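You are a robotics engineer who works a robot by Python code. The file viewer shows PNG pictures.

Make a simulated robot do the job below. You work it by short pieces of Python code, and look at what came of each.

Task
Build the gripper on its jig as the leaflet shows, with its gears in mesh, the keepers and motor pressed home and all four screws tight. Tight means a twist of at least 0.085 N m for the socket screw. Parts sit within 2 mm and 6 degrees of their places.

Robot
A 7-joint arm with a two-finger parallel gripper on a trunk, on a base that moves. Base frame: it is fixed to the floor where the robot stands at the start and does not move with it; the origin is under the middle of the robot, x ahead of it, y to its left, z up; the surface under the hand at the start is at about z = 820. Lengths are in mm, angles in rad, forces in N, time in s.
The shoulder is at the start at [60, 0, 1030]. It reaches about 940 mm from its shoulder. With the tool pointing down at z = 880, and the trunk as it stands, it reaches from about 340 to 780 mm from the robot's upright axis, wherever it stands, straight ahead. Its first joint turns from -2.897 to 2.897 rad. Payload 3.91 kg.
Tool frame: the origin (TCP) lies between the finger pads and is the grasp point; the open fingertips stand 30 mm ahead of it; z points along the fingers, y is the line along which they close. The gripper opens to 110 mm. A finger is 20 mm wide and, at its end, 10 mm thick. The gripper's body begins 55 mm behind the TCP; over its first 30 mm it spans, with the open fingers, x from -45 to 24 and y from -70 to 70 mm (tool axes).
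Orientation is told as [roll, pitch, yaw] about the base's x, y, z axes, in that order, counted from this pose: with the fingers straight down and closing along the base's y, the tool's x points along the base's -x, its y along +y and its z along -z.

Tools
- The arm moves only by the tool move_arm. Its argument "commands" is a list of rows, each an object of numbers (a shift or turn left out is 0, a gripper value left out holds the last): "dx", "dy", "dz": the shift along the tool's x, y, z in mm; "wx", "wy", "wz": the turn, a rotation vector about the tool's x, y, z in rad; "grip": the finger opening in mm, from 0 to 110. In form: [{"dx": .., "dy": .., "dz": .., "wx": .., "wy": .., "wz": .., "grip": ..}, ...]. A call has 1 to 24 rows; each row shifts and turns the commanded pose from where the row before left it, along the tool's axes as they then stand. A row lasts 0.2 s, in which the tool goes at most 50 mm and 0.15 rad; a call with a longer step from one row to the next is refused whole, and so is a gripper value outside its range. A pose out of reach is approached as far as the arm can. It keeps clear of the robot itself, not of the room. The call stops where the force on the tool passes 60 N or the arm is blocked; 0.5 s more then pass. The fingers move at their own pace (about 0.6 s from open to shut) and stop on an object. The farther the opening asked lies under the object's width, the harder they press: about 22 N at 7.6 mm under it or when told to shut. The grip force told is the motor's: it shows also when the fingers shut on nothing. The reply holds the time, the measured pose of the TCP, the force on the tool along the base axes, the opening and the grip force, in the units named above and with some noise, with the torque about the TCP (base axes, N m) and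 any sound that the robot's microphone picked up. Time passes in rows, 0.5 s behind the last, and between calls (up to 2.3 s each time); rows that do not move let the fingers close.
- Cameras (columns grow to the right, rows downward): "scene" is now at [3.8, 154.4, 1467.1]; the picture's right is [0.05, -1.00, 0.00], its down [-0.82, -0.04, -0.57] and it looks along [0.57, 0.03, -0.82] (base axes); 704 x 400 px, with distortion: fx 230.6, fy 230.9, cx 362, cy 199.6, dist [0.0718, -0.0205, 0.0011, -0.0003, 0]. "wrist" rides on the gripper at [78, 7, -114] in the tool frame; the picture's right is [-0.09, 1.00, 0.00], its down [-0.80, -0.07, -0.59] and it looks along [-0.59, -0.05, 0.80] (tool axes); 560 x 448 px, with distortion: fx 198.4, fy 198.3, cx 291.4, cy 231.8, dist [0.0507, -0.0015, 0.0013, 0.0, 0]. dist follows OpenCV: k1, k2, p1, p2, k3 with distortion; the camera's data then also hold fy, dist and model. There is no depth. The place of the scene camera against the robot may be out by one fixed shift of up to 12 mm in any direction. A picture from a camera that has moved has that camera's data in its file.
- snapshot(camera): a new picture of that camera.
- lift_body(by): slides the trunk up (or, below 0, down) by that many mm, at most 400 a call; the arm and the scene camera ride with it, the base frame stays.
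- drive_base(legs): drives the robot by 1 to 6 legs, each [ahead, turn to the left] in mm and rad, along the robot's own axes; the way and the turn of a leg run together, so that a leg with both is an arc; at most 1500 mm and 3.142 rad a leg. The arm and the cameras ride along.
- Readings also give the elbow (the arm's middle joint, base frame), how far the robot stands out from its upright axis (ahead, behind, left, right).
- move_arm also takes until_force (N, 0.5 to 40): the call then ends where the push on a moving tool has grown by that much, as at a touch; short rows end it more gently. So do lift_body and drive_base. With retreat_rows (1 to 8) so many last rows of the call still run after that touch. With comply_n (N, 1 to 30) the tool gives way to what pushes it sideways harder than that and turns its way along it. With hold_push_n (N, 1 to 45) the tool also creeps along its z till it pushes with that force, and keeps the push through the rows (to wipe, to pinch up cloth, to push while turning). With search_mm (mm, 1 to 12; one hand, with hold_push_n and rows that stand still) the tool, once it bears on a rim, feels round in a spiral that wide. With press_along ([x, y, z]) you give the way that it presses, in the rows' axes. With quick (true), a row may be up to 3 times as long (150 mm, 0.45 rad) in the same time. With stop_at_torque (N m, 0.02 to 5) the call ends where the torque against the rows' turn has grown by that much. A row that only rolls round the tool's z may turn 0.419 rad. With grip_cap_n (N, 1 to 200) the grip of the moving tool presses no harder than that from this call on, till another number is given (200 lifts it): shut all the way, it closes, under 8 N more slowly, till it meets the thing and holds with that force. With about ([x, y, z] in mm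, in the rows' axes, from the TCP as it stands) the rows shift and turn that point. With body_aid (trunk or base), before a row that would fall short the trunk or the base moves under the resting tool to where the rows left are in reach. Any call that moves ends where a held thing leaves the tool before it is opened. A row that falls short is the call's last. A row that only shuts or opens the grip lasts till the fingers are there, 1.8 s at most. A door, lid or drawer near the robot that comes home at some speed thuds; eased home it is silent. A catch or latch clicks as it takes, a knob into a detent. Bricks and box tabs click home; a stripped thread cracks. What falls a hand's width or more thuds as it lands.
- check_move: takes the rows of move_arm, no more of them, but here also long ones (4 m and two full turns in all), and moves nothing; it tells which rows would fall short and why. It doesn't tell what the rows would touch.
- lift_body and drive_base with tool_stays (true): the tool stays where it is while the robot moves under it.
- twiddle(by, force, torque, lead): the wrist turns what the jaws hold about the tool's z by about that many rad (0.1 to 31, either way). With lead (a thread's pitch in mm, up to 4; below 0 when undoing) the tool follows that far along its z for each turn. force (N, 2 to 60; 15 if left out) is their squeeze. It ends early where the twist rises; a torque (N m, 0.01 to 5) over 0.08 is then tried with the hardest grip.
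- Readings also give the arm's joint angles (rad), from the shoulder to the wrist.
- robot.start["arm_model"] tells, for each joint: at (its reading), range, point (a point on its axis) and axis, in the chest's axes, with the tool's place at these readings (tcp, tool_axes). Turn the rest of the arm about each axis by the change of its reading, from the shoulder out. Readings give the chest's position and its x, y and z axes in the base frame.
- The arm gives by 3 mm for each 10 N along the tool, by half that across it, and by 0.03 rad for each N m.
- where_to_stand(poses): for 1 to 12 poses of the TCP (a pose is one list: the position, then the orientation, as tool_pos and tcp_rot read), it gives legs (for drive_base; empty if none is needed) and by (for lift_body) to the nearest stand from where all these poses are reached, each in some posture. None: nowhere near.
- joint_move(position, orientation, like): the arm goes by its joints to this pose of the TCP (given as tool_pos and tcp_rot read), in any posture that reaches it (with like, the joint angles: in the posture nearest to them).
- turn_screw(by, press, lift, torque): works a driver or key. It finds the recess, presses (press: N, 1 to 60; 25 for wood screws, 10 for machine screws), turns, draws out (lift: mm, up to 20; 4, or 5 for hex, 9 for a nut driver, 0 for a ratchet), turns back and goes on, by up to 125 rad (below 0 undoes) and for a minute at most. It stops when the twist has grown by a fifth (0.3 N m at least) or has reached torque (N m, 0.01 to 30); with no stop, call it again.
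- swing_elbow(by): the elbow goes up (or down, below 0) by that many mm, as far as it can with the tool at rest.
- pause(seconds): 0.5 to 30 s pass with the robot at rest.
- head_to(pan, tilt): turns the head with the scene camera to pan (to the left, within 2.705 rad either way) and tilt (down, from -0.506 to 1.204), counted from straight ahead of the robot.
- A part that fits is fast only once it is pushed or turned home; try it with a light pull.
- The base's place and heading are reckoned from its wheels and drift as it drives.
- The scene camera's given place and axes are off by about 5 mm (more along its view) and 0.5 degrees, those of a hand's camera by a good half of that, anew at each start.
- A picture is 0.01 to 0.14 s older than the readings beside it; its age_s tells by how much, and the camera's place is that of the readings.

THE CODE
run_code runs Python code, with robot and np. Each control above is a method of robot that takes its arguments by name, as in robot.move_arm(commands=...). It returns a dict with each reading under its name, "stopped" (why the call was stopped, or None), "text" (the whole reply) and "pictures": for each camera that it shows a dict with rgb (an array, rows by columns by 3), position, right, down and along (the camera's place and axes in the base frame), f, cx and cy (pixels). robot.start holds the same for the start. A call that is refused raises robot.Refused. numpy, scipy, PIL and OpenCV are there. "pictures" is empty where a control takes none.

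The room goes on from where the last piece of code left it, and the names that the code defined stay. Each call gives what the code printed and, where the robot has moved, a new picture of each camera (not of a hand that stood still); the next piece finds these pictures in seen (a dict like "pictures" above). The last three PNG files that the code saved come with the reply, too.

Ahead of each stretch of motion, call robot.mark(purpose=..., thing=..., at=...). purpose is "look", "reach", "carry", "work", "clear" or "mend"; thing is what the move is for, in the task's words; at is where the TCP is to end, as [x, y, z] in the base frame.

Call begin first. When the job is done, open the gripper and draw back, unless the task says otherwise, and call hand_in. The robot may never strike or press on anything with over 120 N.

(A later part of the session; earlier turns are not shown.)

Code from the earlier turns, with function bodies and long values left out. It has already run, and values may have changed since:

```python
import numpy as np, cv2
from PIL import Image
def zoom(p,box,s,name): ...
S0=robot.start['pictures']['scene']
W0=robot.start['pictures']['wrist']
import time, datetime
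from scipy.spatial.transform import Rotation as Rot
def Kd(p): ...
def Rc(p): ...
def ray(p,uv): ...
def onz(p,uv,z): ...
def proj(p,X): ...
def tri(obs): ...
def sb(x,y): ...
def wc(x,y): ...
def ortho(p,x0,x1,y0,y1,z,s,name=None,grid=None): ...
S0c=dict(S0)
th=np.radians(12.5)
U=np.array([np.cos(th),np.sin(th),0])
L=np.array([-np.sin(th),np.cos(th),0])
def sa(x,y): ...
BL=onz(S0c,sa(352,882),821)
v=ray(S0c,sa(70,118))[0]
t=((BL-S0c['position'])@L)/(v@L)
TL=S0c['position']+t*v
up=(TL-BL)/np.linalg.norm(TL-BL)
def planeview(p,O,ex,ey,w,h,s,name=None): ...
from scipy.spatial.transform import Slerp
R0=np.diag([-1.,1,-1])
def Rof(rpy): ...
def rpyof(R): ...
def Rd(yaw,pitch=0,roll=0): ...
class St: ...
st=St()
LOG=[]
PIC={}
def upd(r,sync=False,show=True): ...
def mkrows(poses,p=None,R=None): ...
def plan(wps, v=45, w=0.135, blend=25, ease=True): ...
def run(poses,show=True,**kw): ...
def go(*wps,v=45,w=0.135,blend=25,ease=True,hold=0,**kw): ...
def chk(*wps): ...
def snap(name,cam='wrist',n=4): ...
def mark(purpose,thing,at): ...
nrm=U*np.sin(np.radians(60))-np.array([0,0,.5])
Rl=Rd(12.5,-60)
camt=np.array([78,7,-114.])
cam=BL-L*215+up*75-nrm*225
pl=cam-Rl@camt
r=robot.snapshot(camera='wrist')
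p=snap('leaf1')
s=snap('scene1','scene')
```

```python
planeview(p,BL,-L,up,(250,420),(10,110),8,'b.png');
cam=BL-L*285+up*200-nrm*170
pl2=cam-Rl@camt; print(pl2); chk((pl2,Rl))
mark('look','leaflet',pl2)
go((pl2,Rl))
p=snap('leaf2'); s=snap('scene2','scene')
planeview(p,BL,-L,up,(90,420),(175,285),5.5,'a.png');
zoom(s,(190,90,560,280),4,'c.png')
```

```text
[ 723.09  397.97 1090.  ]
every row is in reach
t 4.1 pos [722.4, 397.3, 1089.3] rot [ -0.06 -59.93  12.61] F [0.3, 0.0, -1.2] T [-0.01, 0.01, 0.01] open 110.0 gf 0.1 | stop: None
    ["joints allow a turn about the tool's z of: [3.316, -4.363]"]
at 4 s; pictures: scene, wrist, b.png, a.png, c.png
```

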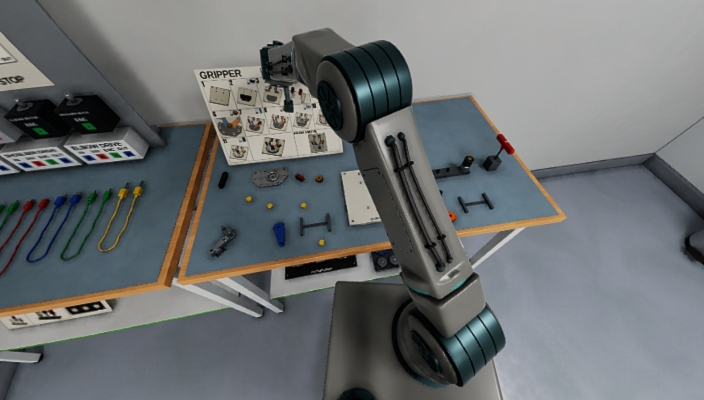

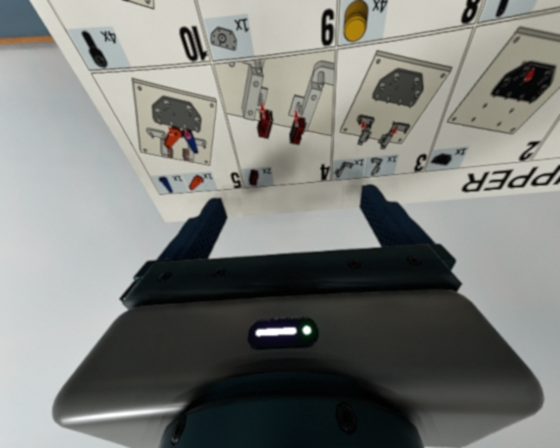

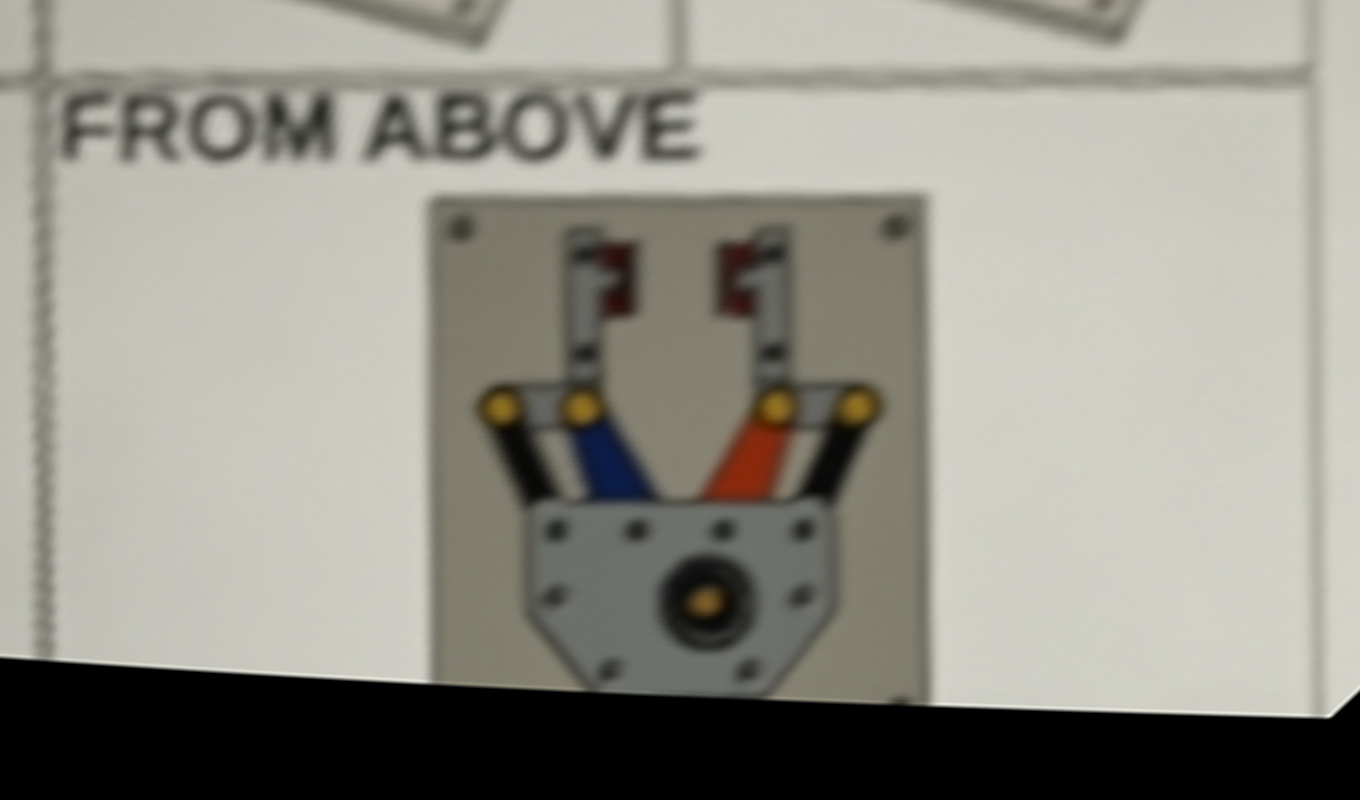

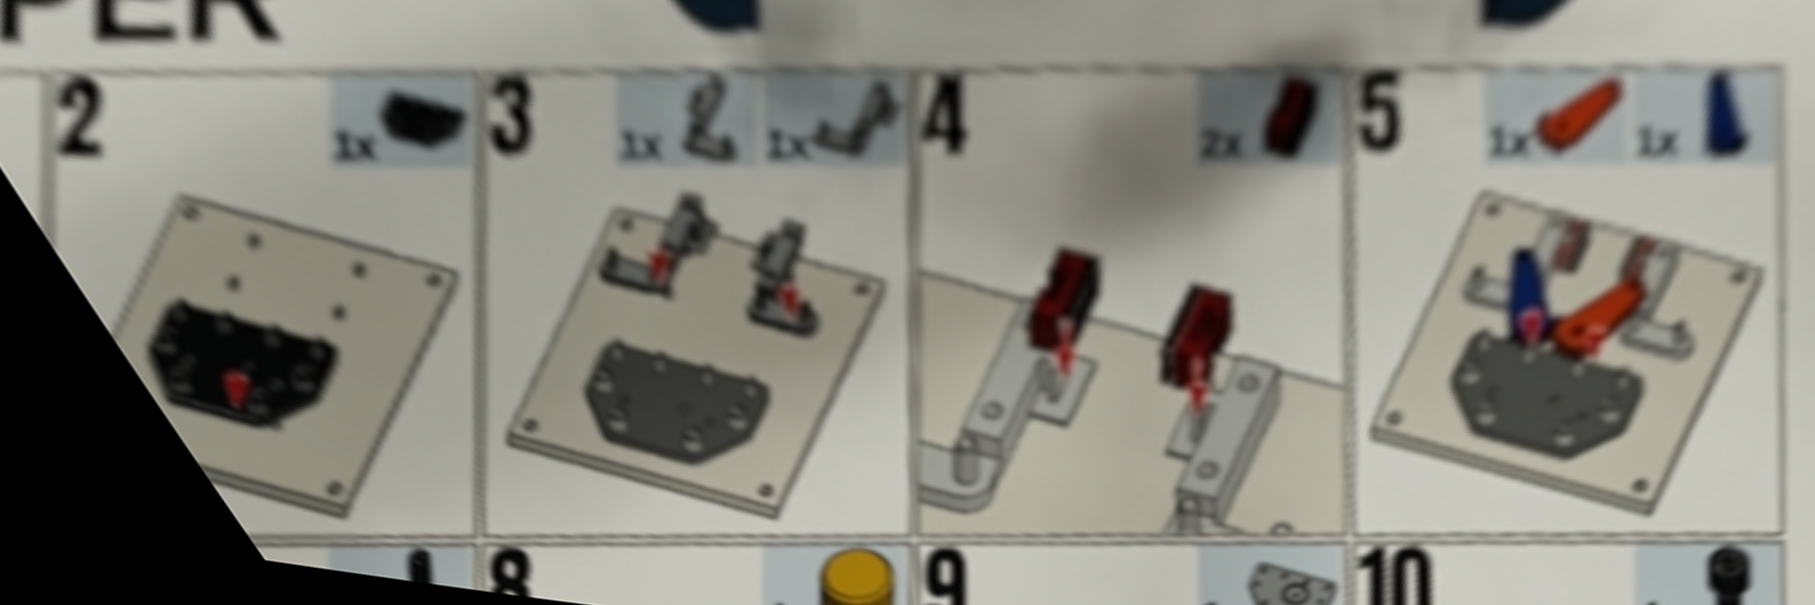

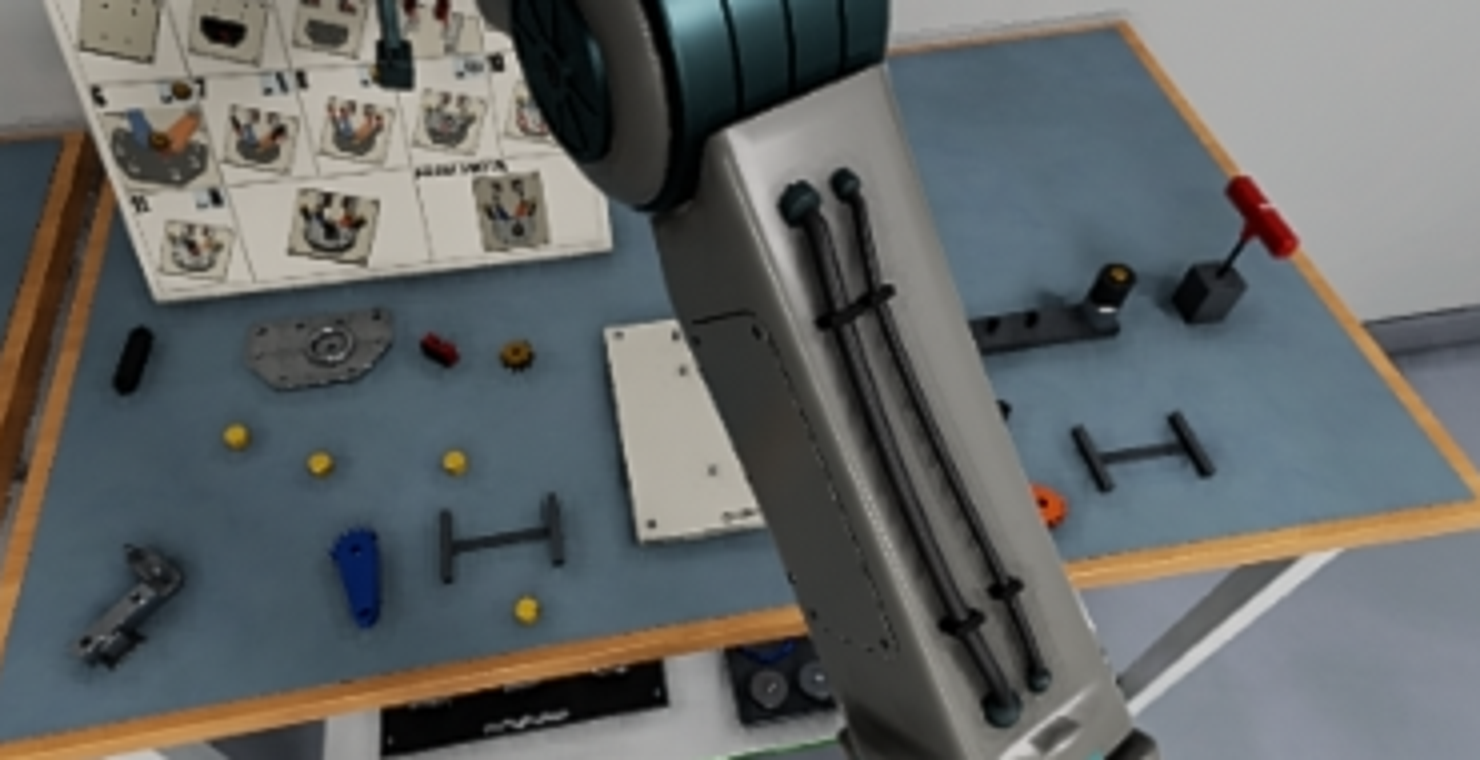

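```python
def sharp(im,s=1.0,a=1.2,gam=1.0):
    f=im.astype(np.float32); b=cv2.GaussianBlur(f,(0,0),s); o=np.clip(f+a*(f-b),0,255)
    return (255*(o/255)**gam).astype(np.uint8)
def sp(p,a=1.2,gam=.8,s=1.0):
    q=dict(p); q['rgb']=sharp(p['rgb'],s,a,gam); return q
planeview(sp(PIC['leaf2']),BL,-L,up,(255,415),(188,275),11,'a.png');
planeview(sp(PIC['leaf1']),BL,-L,up,(18,258),(98,186),7.5,'b.png');
planeview(sp(PIC['leaf1']),BL,-L,up,(120,415),(20,186),5.5,'c.png');
```

```text
at 4 s; pictures: a.png, b.png, c.png
```

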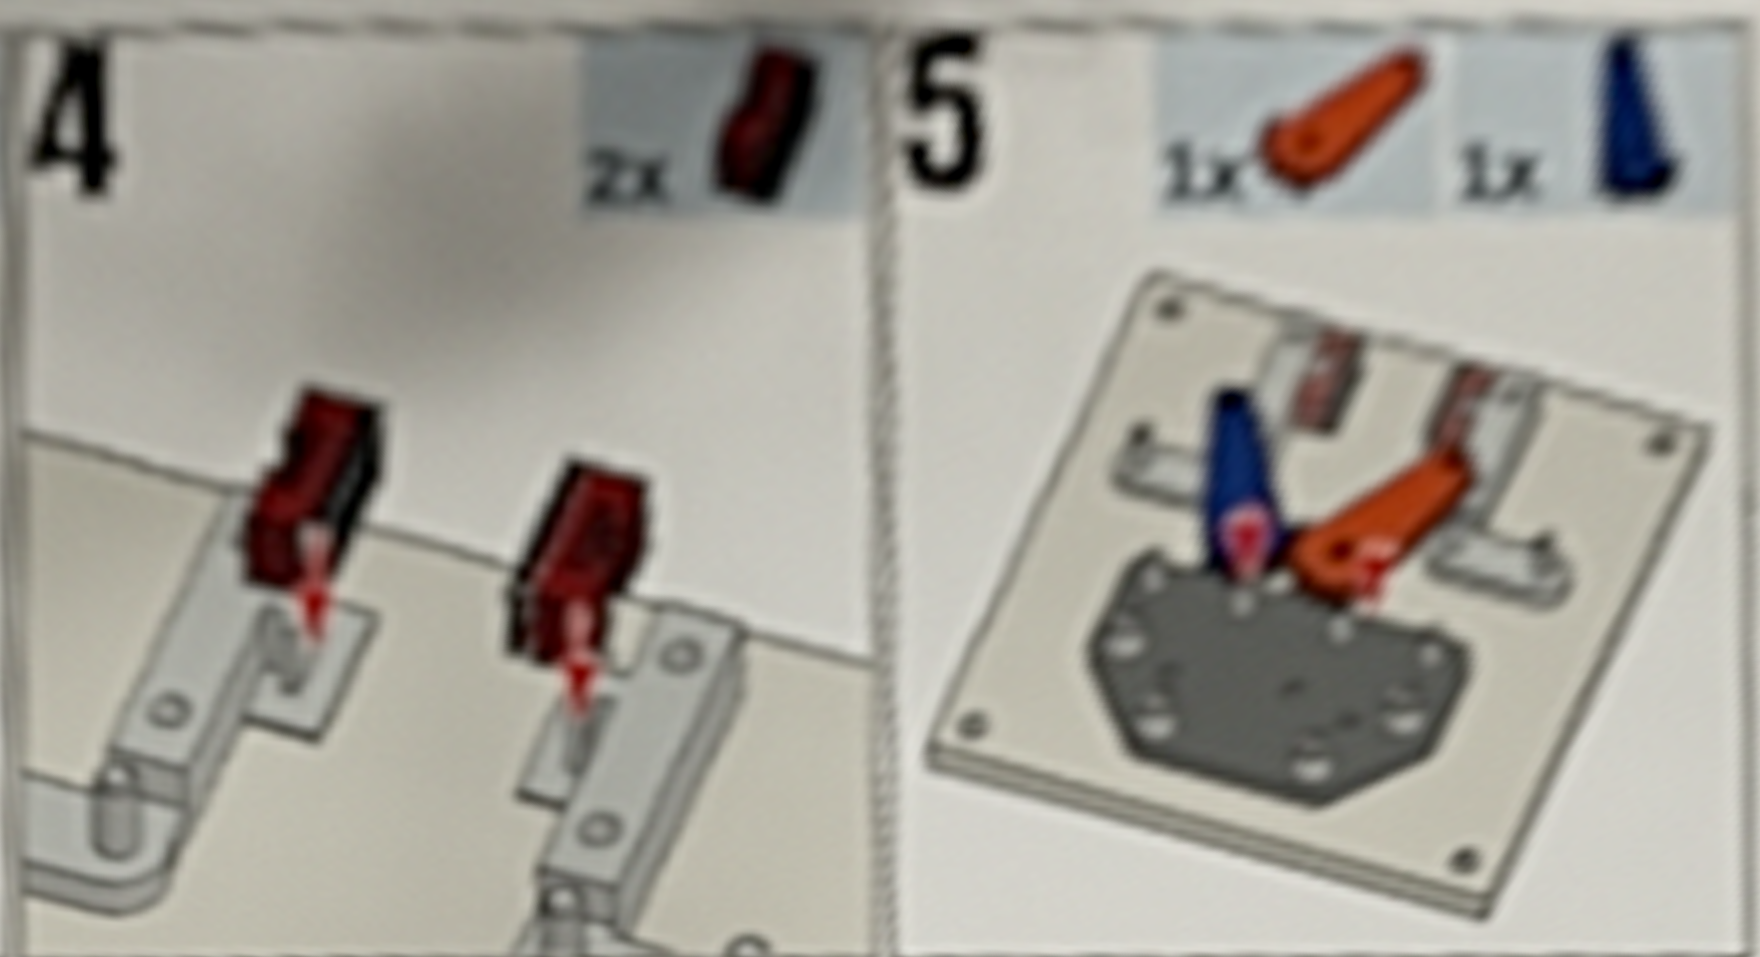

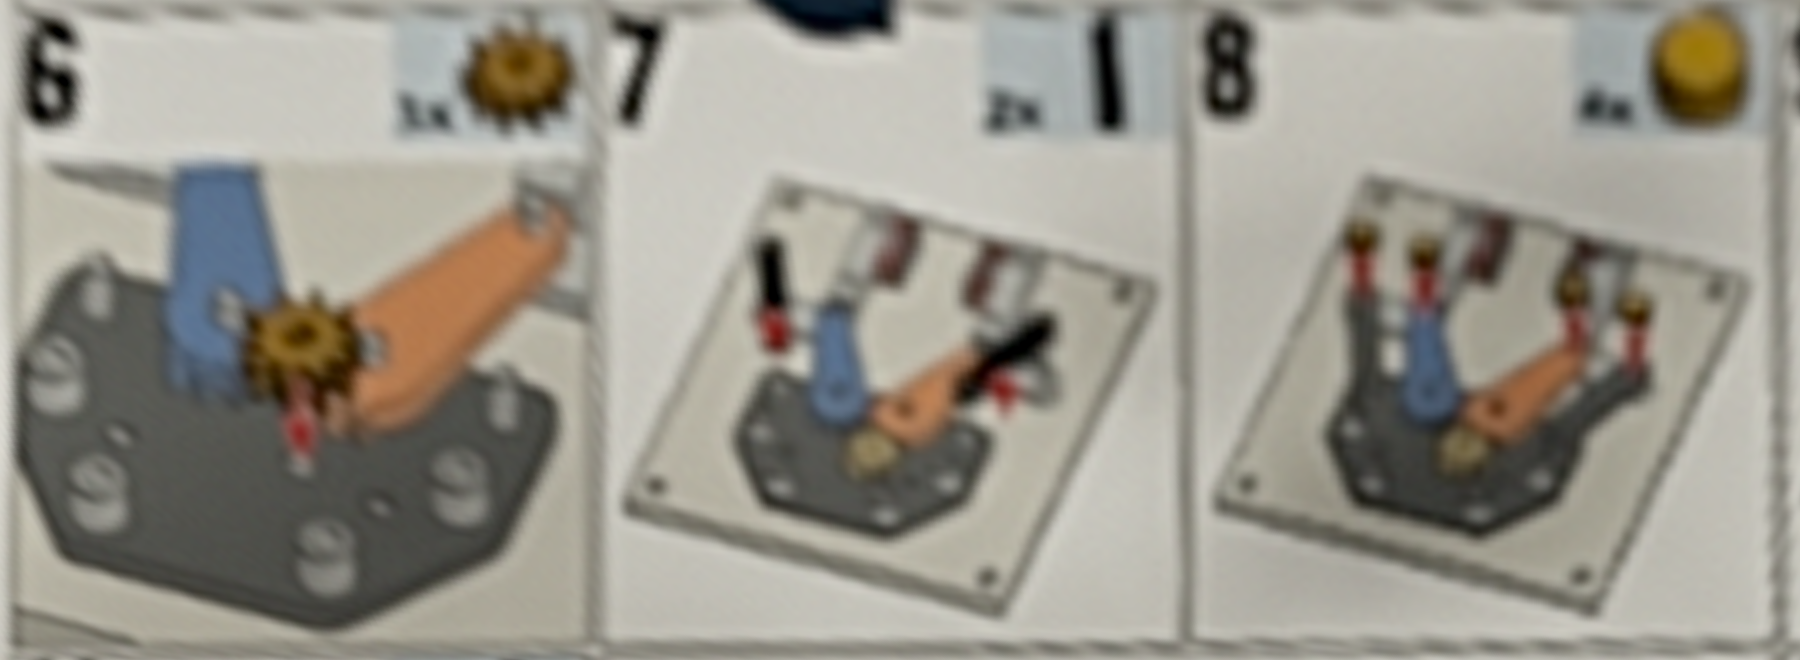

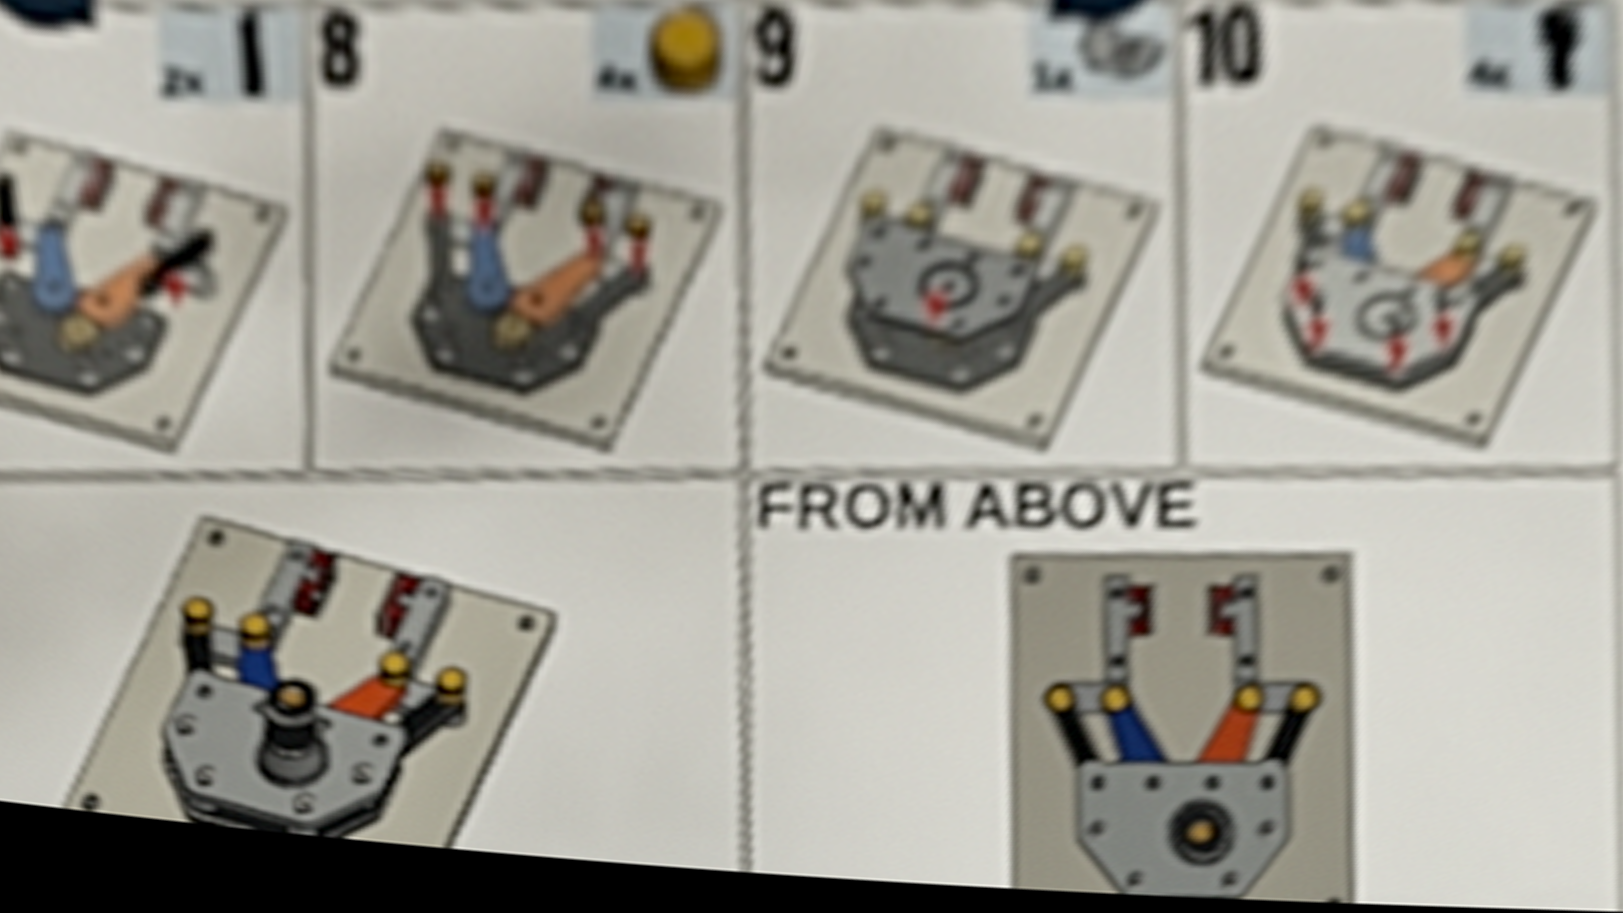

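```python
S2=dict(PIC['scene2']); S2['position']=S2['position']+np.array([-7,-15.5,0])
print(S2['position'],S0c['position'],st.r['text'])
parts={'linkL':(223,180),'fingerL':(222,240),'blue':(279,234),'k1':(321,242),'k2':(303,205),'k3':(269,205.5),'k4':(248.5,198.5),'cover':(270,177),'pad1':(299,177),'pinion':(319,178),
'pad2':(357,128),'fingerR':(374,143),'base':(406,148),'s1':(418,173.5),'s4':(447.5,169.5),'motor':(466,168),'key':(490,166),'linkR':(431,191),'orange':(444,213.5)}
PP={k:onz(S0c,v,828) for k,v in parts.items()}
for k,v in PP.items(): print(k,v,round(np.hypot(v[0]-60,v[1])), 'u,l',round(v@U),round(v@L))
ortho(S2,200,800,150,750,824,2.2,'a.png',50)
poses=[list(PP[k][:2])+[852,0,0,y] for k,y in (('linkL',.3),('pad2',0),('k1',0),('base',.2),('orange',0),('fingerL',.8))]+[[620,-295,960,0,0,0],[400,110,852,0,0,0]]
r=robot.where_to_stand(poses=poses); print(r)
```

```text
[  -2.9  139.  1467.1] [  -3.2  138.9 1467.1] t: 4.1
tool_pos: [722.4, 397.3, 1089.3]
tcp_rot: [-0.001, -1.046, 0.22]
ft_force: [0.3, 0.0, -1.2]
ft_torque: [-0.01, 0.01, 0.01]
opening: 110.0
grasp_force: 0.1
joint angles: [-0.607, 0.688, 0.042, 1.297, -1.23, 0.401, 1.398]
elbow: [282.6, 158.1, 1298.5]
joints allow a turn about the tool's z of: [3.316, -4.363]
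trunk travel left (down, up): [-475.0, 135.0]
robot x, y, heading: [-1.7, -0.4, 0.003]
stands out: [766.0, 250.0, 468.0, 258.0]
chest position: [-0.4, -0.3, 1029.3]
chest axes: [[1.0, -0.0001, -0.0002], [0.0001, 1.0, -0.0002], [0.0002, 0.0002, 1.0]]
head pan, tilt: [0.052, 0.969]
linkL [494.11 649.9  828.  ] 782 u,l 623 528
fingerL [271.42 564.72 828.  ] 603 u,l 387 493
blue [297.3  405.46 828.  ] 470 u,l 378 332
k1 [277.1  275.35 828.  ] 351 u,l 330 209
k2 [404.46 354.52 828.  ] 494 u,l 472 259
k3 [397.08 463.96 828.  ] 573 u,l 488 367
k4 [421.18 538.24 828.  ] 648 u,l 528 434
cover [516.75 493.94 828.  ] 673 u,l 611 370
pad1 [522.49 392.07 828.  ] 606 u,l 595 270
pinion [521.79 320.22 828.  ] 562 u,l 579 200
pad2 [802.92 201.63 828.  ] 770 u,l 828 23
fingerR [714.57 127.42 828.  ] 667 u,l 725 -30
base [691.83   0.59 828.  ] 632 u,l 676 -149
s1 [561.23 -35.63 828.  ] 502 u,l 540 -156
s4 [ 585.5  -143.89  828.  ] 545 u,l 540 -267
motor [ 595.78 -211.3   828.  ] 576 u,l 536 -335
key [ 609.28 -298.54  828.  ] 625 u,l 530 -423
linkR [484.   -73.17 828.  ] 430 u,l 457 -176
orange [ 395.72 -103.69  828.  ] 351 u,l 364 -187
{'stopped': None, 'text': 'legs: None\nby: None', 'legs': None, 'by': None, 'pictures': {}}
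at 4 s; pictures: scene, wrist, a.png
```

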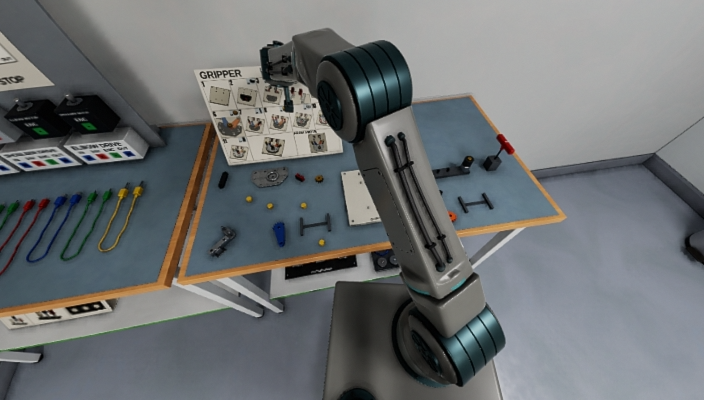

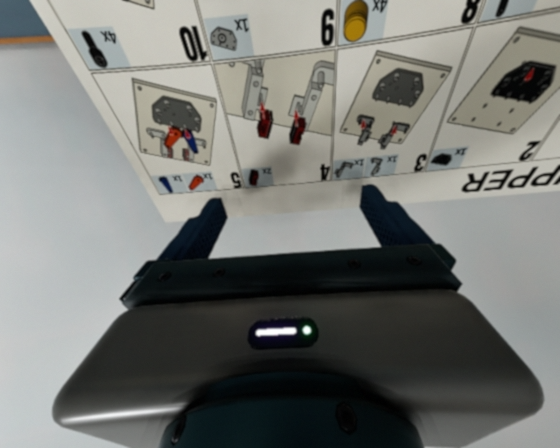

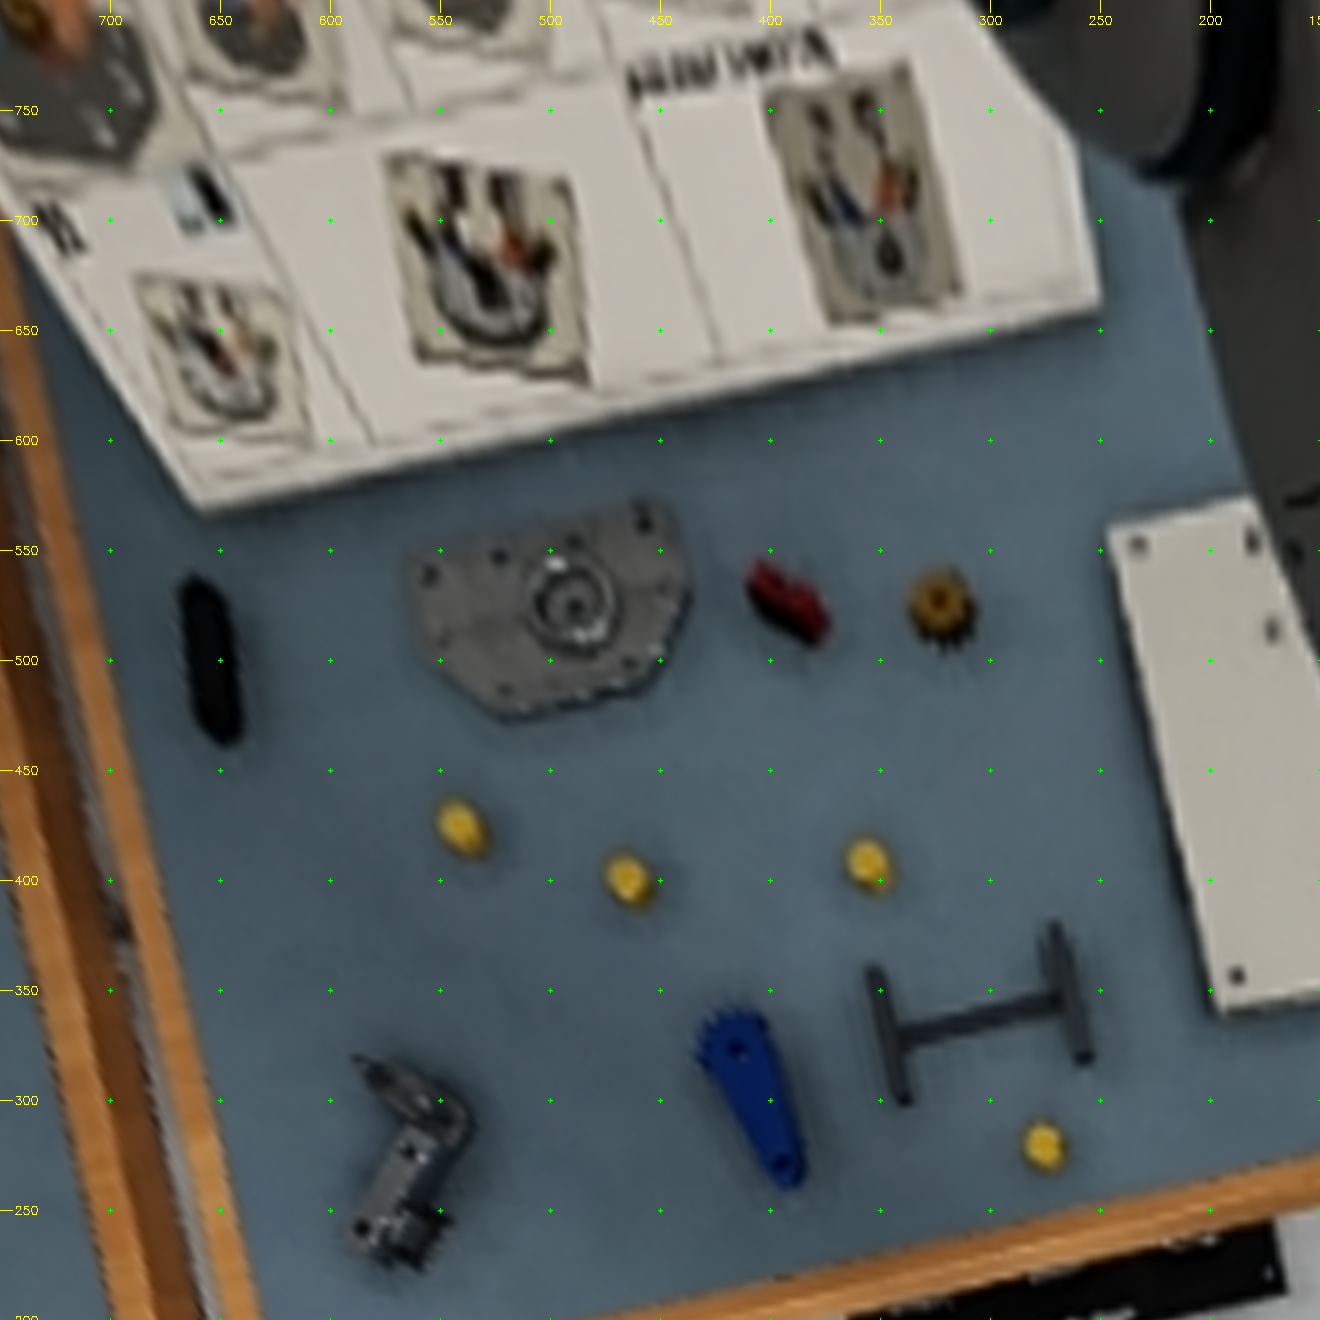

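```python
print(onz(S0c,(337,283),300),onz(W0,wc(430,200),300),onz(W0,wc(712,160),300))
print(tri([(S0c,(335,282)),(W0,wc(714,163))]))
base_=[(np.array([500,200,1000.]),Rd(12))]
for q in [(330,0,850),(310,0,850),(290,0,850),(270,0,850),(310,0,950),(270,0,950),(780,0,850),(790,0,850),(230,200,850),(200,200,850),(250,-200,850)]:
    print(q,end=': '); chk(*base_,((q[0],q[1],q[2]),Rd(12)))
for ks in (['linkL','pad2'],['linkL','pad2','orange'],['linkL','pad2','k1'],['pad2','k1','orange']):
    r=robot.where_to_stand(poses=[list(PP[k][:2])+[852,0,0,.2] for k in ks]+[[390,110,852,0,0,0.2]]); print(ks,r['text'])
```

```text
[299.95 276.52 300.  ] [ 235.69 -183.46  300.  ] [223.09 215.37 300.  ]
(array([234.63, 236.7 , 587.88]), [array([ 3.88, -1.59]), array([ 5.6 , -4.44])])
(330, 0, 850): would fall short: row 2 (row 2: joint 4 at its end (1 is at the shoulder); short by 17.0 mm and 0.0 rad; the last pose is in reach with the trunk moved by -100.0 mm; with body_aid the robot looks for a place from which the rows are in reach)
(310, 0, 850): would fall short: row 2 (row 2: joint 4 at its end (1 is at the shoulder); short by 44.0 mm and 0.0 rad; the last pose is in reach with the trunk moved by -150.0 mm; with body_aid the robot looks for a place from which the rows are in reach)
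(290, 0, 850): would fall short: row 2 (row 2: joint 4 at its end (1 is at the shoulder); short by 69.0 mm and 0.0 rad; the last pose is in reach with the trunk moved by -150.0 mm; with body_aid the robot looks for a place from which the rows are in reach)
(270, 0, 850): would fall short: row 2 (row 2: joint 4 at its end (1 is at the shoulder); short by 90.0 mm and 0.0 rad; the last pose is in reach with the trunk moved by -200.0 mm; with body_aid the robot looks for a place from which the rows are in reach)
(310, 0, 950): would fall short: row 2 (row 2: joint 4 at its end (1 is at the shoulder); short by 5.0 mm and 0.0 rad; the last pose is in reach with the trunk moved by -50.0 mm; with body_aid the robot looks for a place from which the rows are in reach)
(270, 0, 950): would fall short: row 2 (row 2: joint 4 at its end (1 is at the shoulder); short by 51.0 mm and 0.0 rad; the last pose is in reach with the trunk moved by -100.0 mm; with body_aid the robot looks for a place from which the rows are in reach)
(780, 0, 850): every row is in reach
(790, 0, 850): every row is in reach
(230, 200, 850): would fall short: row 2 (row 2: joint 4 at its end (1 is at the shoulder); short by 28.0 mm and 0.0 rad; the last pose is in reach with the trunk moved by -100.0 mm; with body_aid the robot looks for a place from which the rows are in reach)
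(200, 200, 850): would fall short: row 2 (row 2: joint 4 at its end (1 is at the shoulder); short by 59.0 mm and 0.0 rad; the last pose is in reach with the trunk moved by -150.0 mm; with body_aid the robot looks for a place from which the rows are in reach)
(250, -200, 850): would fall short: row 2 (row 2: joint 4 at its end (1 is at the shoulder); short by 137.0 mm and 0.0 rad; the last pose is in reach with the trunk moved by -50.0 mm; with body_aid the robot looks for a place from which the rows are in reach)
['linkL', 'pad2'] legs: None
by: None
['linkL', 'pad2', 'orange'] legs: None
by: None
['linkL', 'pad2', 'k1'] legs: None
by: None
['pad2', 'k1', 'orange'] legs: None
by: None
at 4 s; pictures: scene, wrist
```

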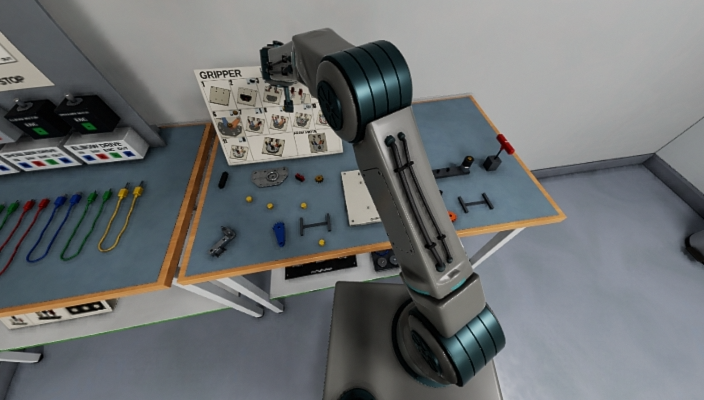

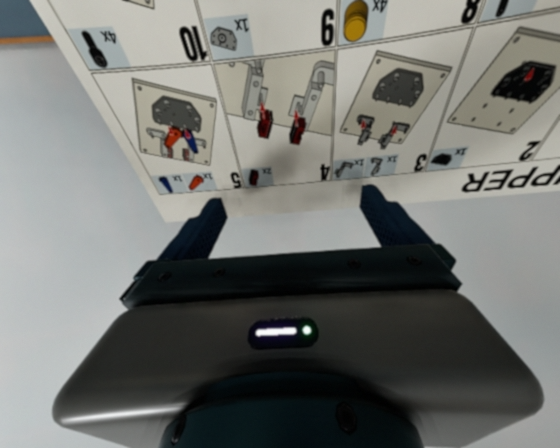

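```python
for ks in (['linkL'],['pad2']):
    r=robot.where_to_stand(poses=[list(PP[k][:2])+[852,0,0,.2] for k in ks]); print(ks,r['text'])
for k,yaw in (('linkL',11),('pad2',14)):
  for t in (0,10,15,20,25,30):
    R=Rd(yaw,-t); tip=np.array([PP[k][0],PP[k][1],824]); q=tip-R[:,2]*30
    print(k,t,q,end=' '); chk((np.array([550,300,1000.]),Rd(12)),(q,R))
```

```text
['linkL'] legs: [[0.0, -1.374], [-382.4, 0.0], [0.0, 1.374]]
by: 0.0
['pad2'] legs: [[75.0, 0.0], [0.0, 0.262]]
by: 0.0
linkL 0 [494.11 649.9  854.  ] would fall short: row 2 (row 2: the arm is stretched; short by 76.0 mm and 0.0 rad; no clear posture reaches the last pose from here; it does with the base 300.0 mm ahead and 0.0 to the left; it does with the tool turned by [0.436, -0.297, 0.0] rad about the base axes; with body_aid the robot looks for a place from which the rows are in reach)
linkL 10 [488.99 648.91 853.54] would fall short: row 2 (row 2: the arm is stretched; short by 35.0 mm and 0.017 rad; no clear posture reaches the last pose from here; it does with the base 200.0 mm ahead and 0.0 to the left; it does with the tool turned by [0.436, -0.297, 0.07] rad about the base axes; with body_aid the robot looks for a place from which the rows are in reach)
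linkL 15 [486.49 648.42 852.98] would fall short: row 2 (row 2: the arm is stretched; short by 13.0 mm and 0.0 rad; no clear posture reaches the last pose from here; it does with the base 200.0 mm ahead and 0.0 to the left; it does with the tool turned by [0.489, 0.105, 0.14] rad about the base axes; with body_aid the robot looks for a place from which the rows are in reach)
linkL 20 [484.04 647.94 852.19] every row is in reach
linkL 25 [481.66 647.48 851.19] every row is in reach
linkL 30 [479.38 647.04 849.98] every row is in reach
pad2 0 [802.92 201.63 854.  ] would fall short: row 2 (row 2: the arm is stretched; short by 53.0 mm and 0.0 rad; no clear posture reaches the last pose from here; it does with the base 100.0 mm ahead and 0.0 to the left; it does with the tool turned by [0.122, -0.506, 0.0] rad about the base axes; with body_aid the robot looks for a place from which the rows are in reach)
pad2 10 [797.87 200.37 853.54] every row is in reach
pad2 15 [795.39 199.75 852.98] every row is in reach
pad2 20 [792.97 199.14 852.19] every row is in reach
pad2 25 [790.62 198.56 851.19] every row is in reach
pad2 30 [788.37 198.   849.98] every row is in reach
at 4 s; pictures: scene, wrist
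```

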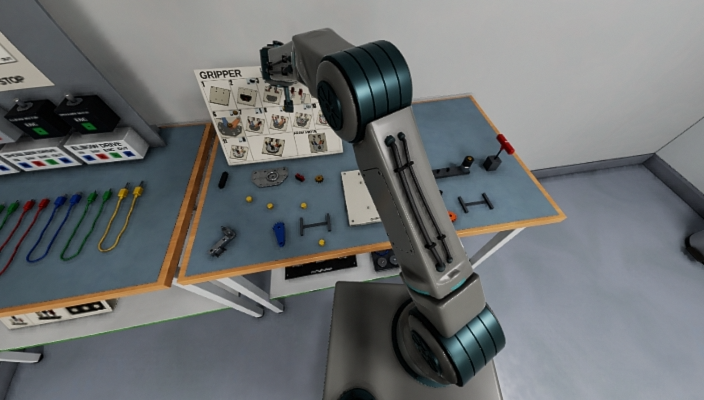

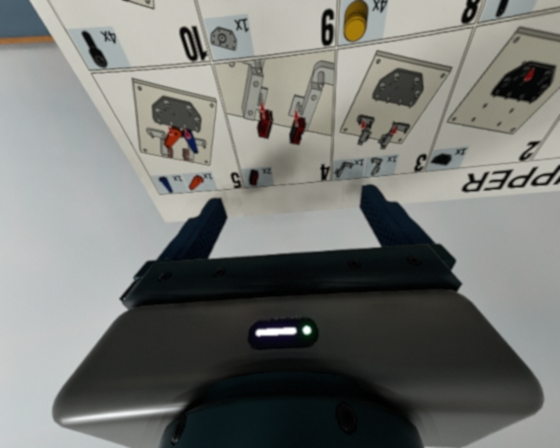

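```python
q=np.array([495,130,925.])
mark('look','jig',q)
go(((620,300,1050),Rd(12.5,-35)),(q,Rd(12.5)),blend=80)
p=snap('jig1'); s=snap('scene3','scene')
ortho(sp(p,gam=1),330,630,-30,290,828,4.5,'a.png',50)
print([r['pictures']['wrist']['position'] for r in st.last if 'wrist' in r['pictures']], p['position'], st.r['text'])
```

```text
t 6.7 pos [493.6, 130.8, 923.9] rot [ 0.17 -0.06 12.55] F [-0.1, -0.2, 0.1] T [0.03, 0.02, 0.01] open 110.0 gf 0.1 | stop: None
    ["joints allow a turn about the tool's z of: [3.84, -4.014]"]
[] [ 415.3  120.5 1037.6] t: 6.7
tool_pos: [493.6, 130.8, 923.9]
tcp_rot: [0.003, -0.001, 0.219]
ft_force: [-0.1, -0.2, 0.1]
ft_torque: [0.03, 0.02, 0.01]
opening: 110.0
grasp_force: 0.1
joint angles: [0.173, 0.476, 0.571, 1.988, -0.358, 0.775, 0.387]
elbow: [263.0, -16.5, 1355.6]
joints allow a turn about the tool's z of: [3.84, -4.014]
trunk travel left (down, up): [-475.0, 135.0]
robot x, y, heading: [-1.7, -0.4, 0.003]
stands out: [552.0, 250.0, 258.0, 258.0]
chest position: [-0.6, -0.4, 1029.5]
chest axes: [[1.0, 0.0, 0.0], [0.0, 1.0, -0.0001], [0.0, 0.0001, 1.0]]
head pan, tilt: [0.052, 0.969]
at 7 s; pictures: scene, wrist, a.png
```

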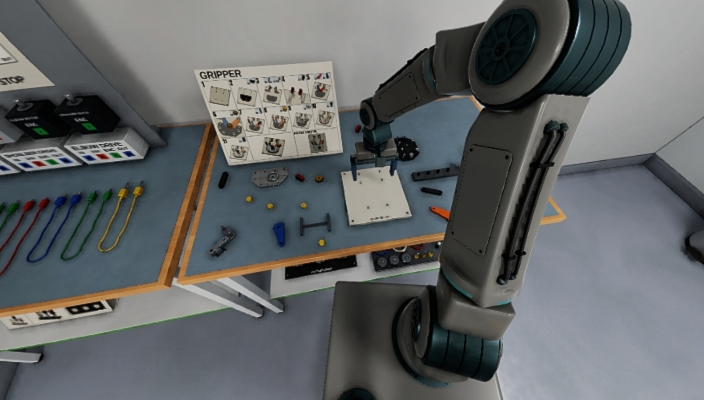

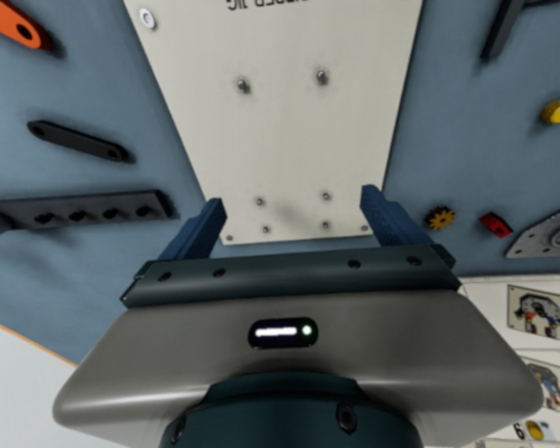

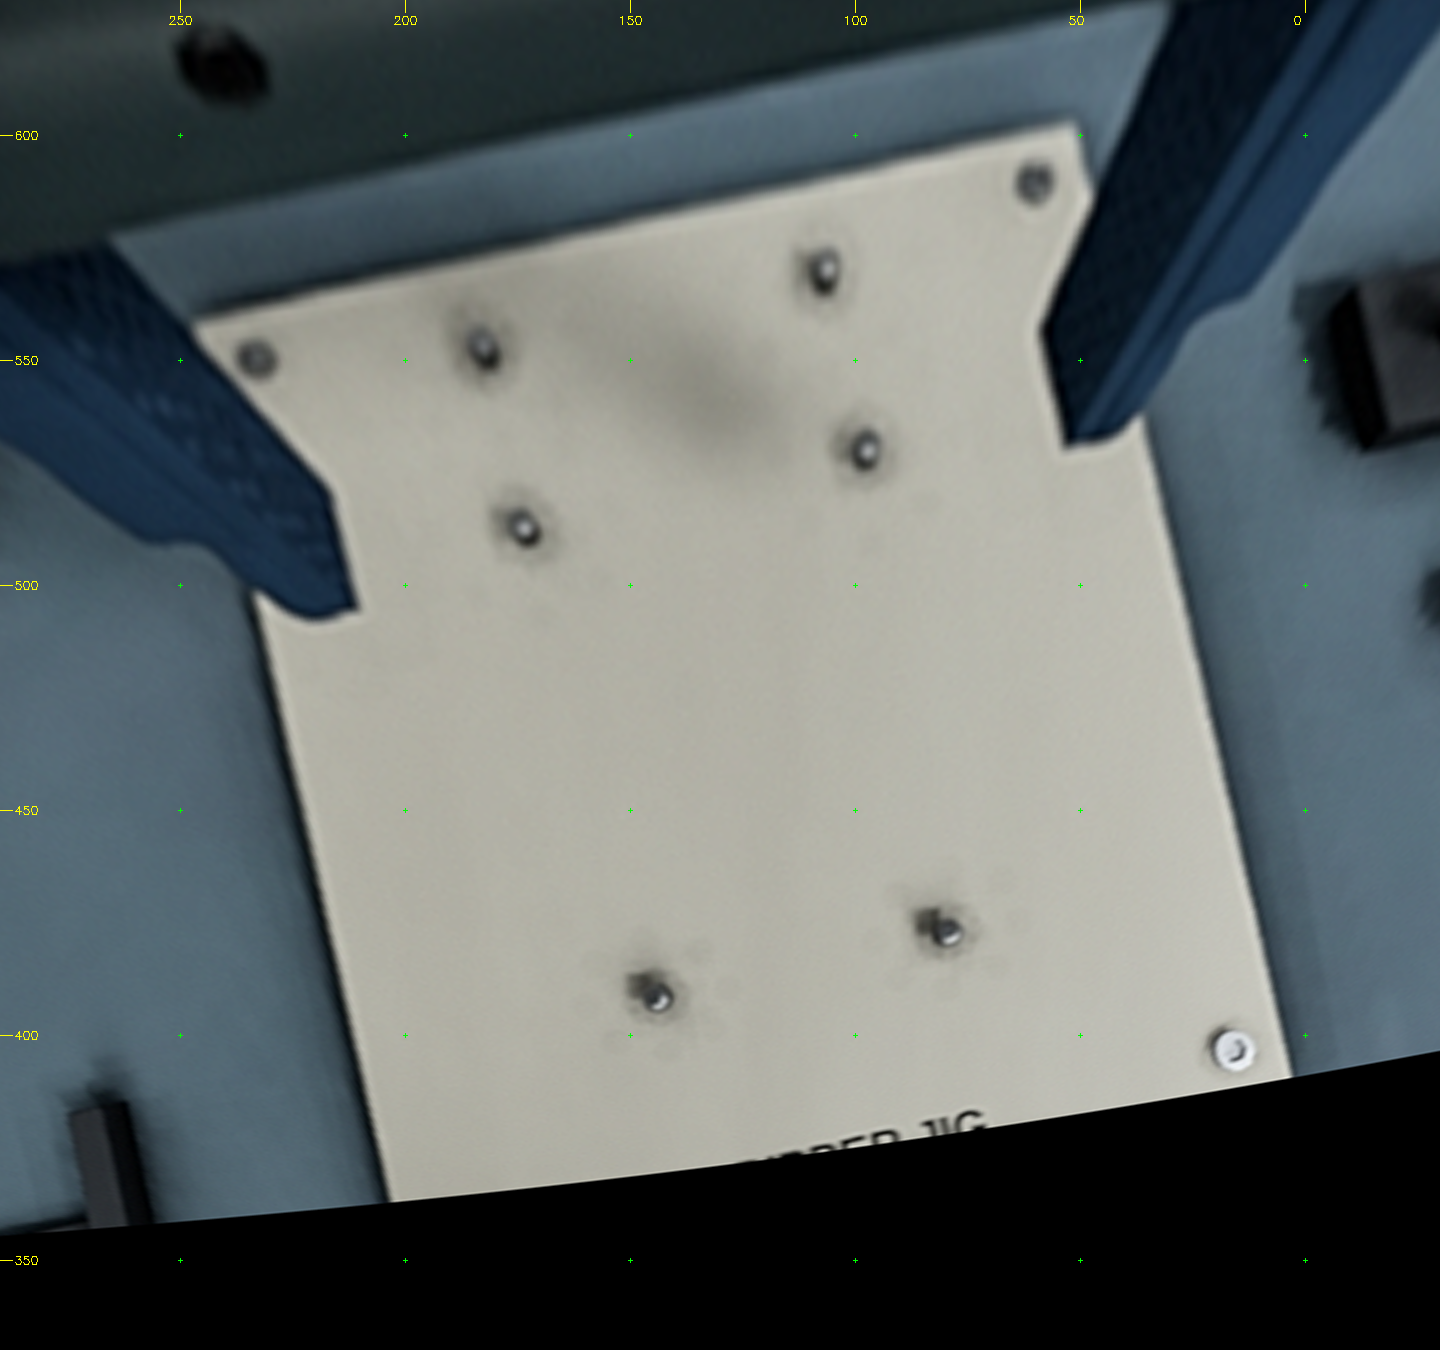

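```python
t0=time.time()
p=snap('jig1',n=12); print(time.time()-t0)
np.set_printoptions(precision=4)
for r in st.last: 
    w=r['pictures']['wrist']; print(w['position'],w['right'],w['along'],w['age_s'],w['rgb'].mean())
print(np.std([r['pictures']['wrist']['rgb'].astype(float) for r in st.last],0).mean())
w=st.r['pictures']['wrist'] if st.r['pictures'] else None
print(st.r['pictures'].keys(), w['position'] if w else None)
for r in [robot.start]+LOG:
    if 'wrist' in r['pictures']:
        w=r['pictures']['wrist']; R=Rof(r['tcp_rot']); print(R.T@(w['position']-r['tool_pos']), Rot.from_matrix(R.T@Rc(w)).as_rotvec())
np.set_printoptions(precision=2)
zoom(sp(p,gam=1),(130,0,430,260),5,'a.png')
```

```text
10.196865558624268
[ 415.3  120.5 1037.6] [-0.1321  0.9913  0.0016] [ 0.5891  0.0798 -0.804 ] 0.043 108.58576610331633
[ 415.3  120.5 1037.6] [-0.1321  0.9913  0.0016] [ 0.5891  0.0798 -0.804 ] 0.043 108.04882679634353
[ 415.3  120.5 1037.6] [-0.1321  0.9913  0.0016] [ 0.5891  0.0798 -0.804 ] 0.043 111.0732209289966
[ 415.3  120.5 1037.6] [-0.1321  0.9913  0.0016] [ 0.5891  0.0798 -0.804 ] 0.043 106.30312765731293
[ 415.3  120.5 1037.6] [-0.1321  0.9913  0.0016] [ 0.5891  0.0798 -0.804 ] 0.043 106.32837744472789
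[ 415.3  120.5 1037.6] [-0.1321  0.9913  0.0016] [ 0.5891  0.0798 -0.804 ] 0.043 111.86194993622449
[ 415.3  120.5 1037.6] [-0.1321  0.9913  0.0016] [ 0.5891  0.0798 -0.804 ] 0.043 104.81405718537415
[ 415.3  120.5 1037.6] [-0.1321  0.9913  0.0016] [ 0.5891  0.0798 -0.804 ] 0.043 109.92285953443877
[ 415.3  120.5 1037.6] [-0.1321  0.9913  0.0016] [ 0.5891  0.0798 -0.804 ] 0.043 103.4226708652211
[ 415.3  120.5 1037.6] [-0.1321  0.9913  0.0016] [ 0.5891  0.0798 -0.804 ] 0.043 105.01712372448979
[ 415.3  120.5 1037.6] [-0.1321  0.9913  0.0016] [ 0.5891  0.0798 -0.804 ] 0.043 109.38245774872449
[ 415.3  120.5 1037.6] [-0.1321  0.9913  0.0016] [ 0.5891  0.0798 -0.804 ] 0.043 104.160049957483
2.8137336166205995
dict_keys([]) None
[  78.8    7.  -113.4] [-0.4826 -0.5256  1.5973]
at 7 s; pictures: a.png
```

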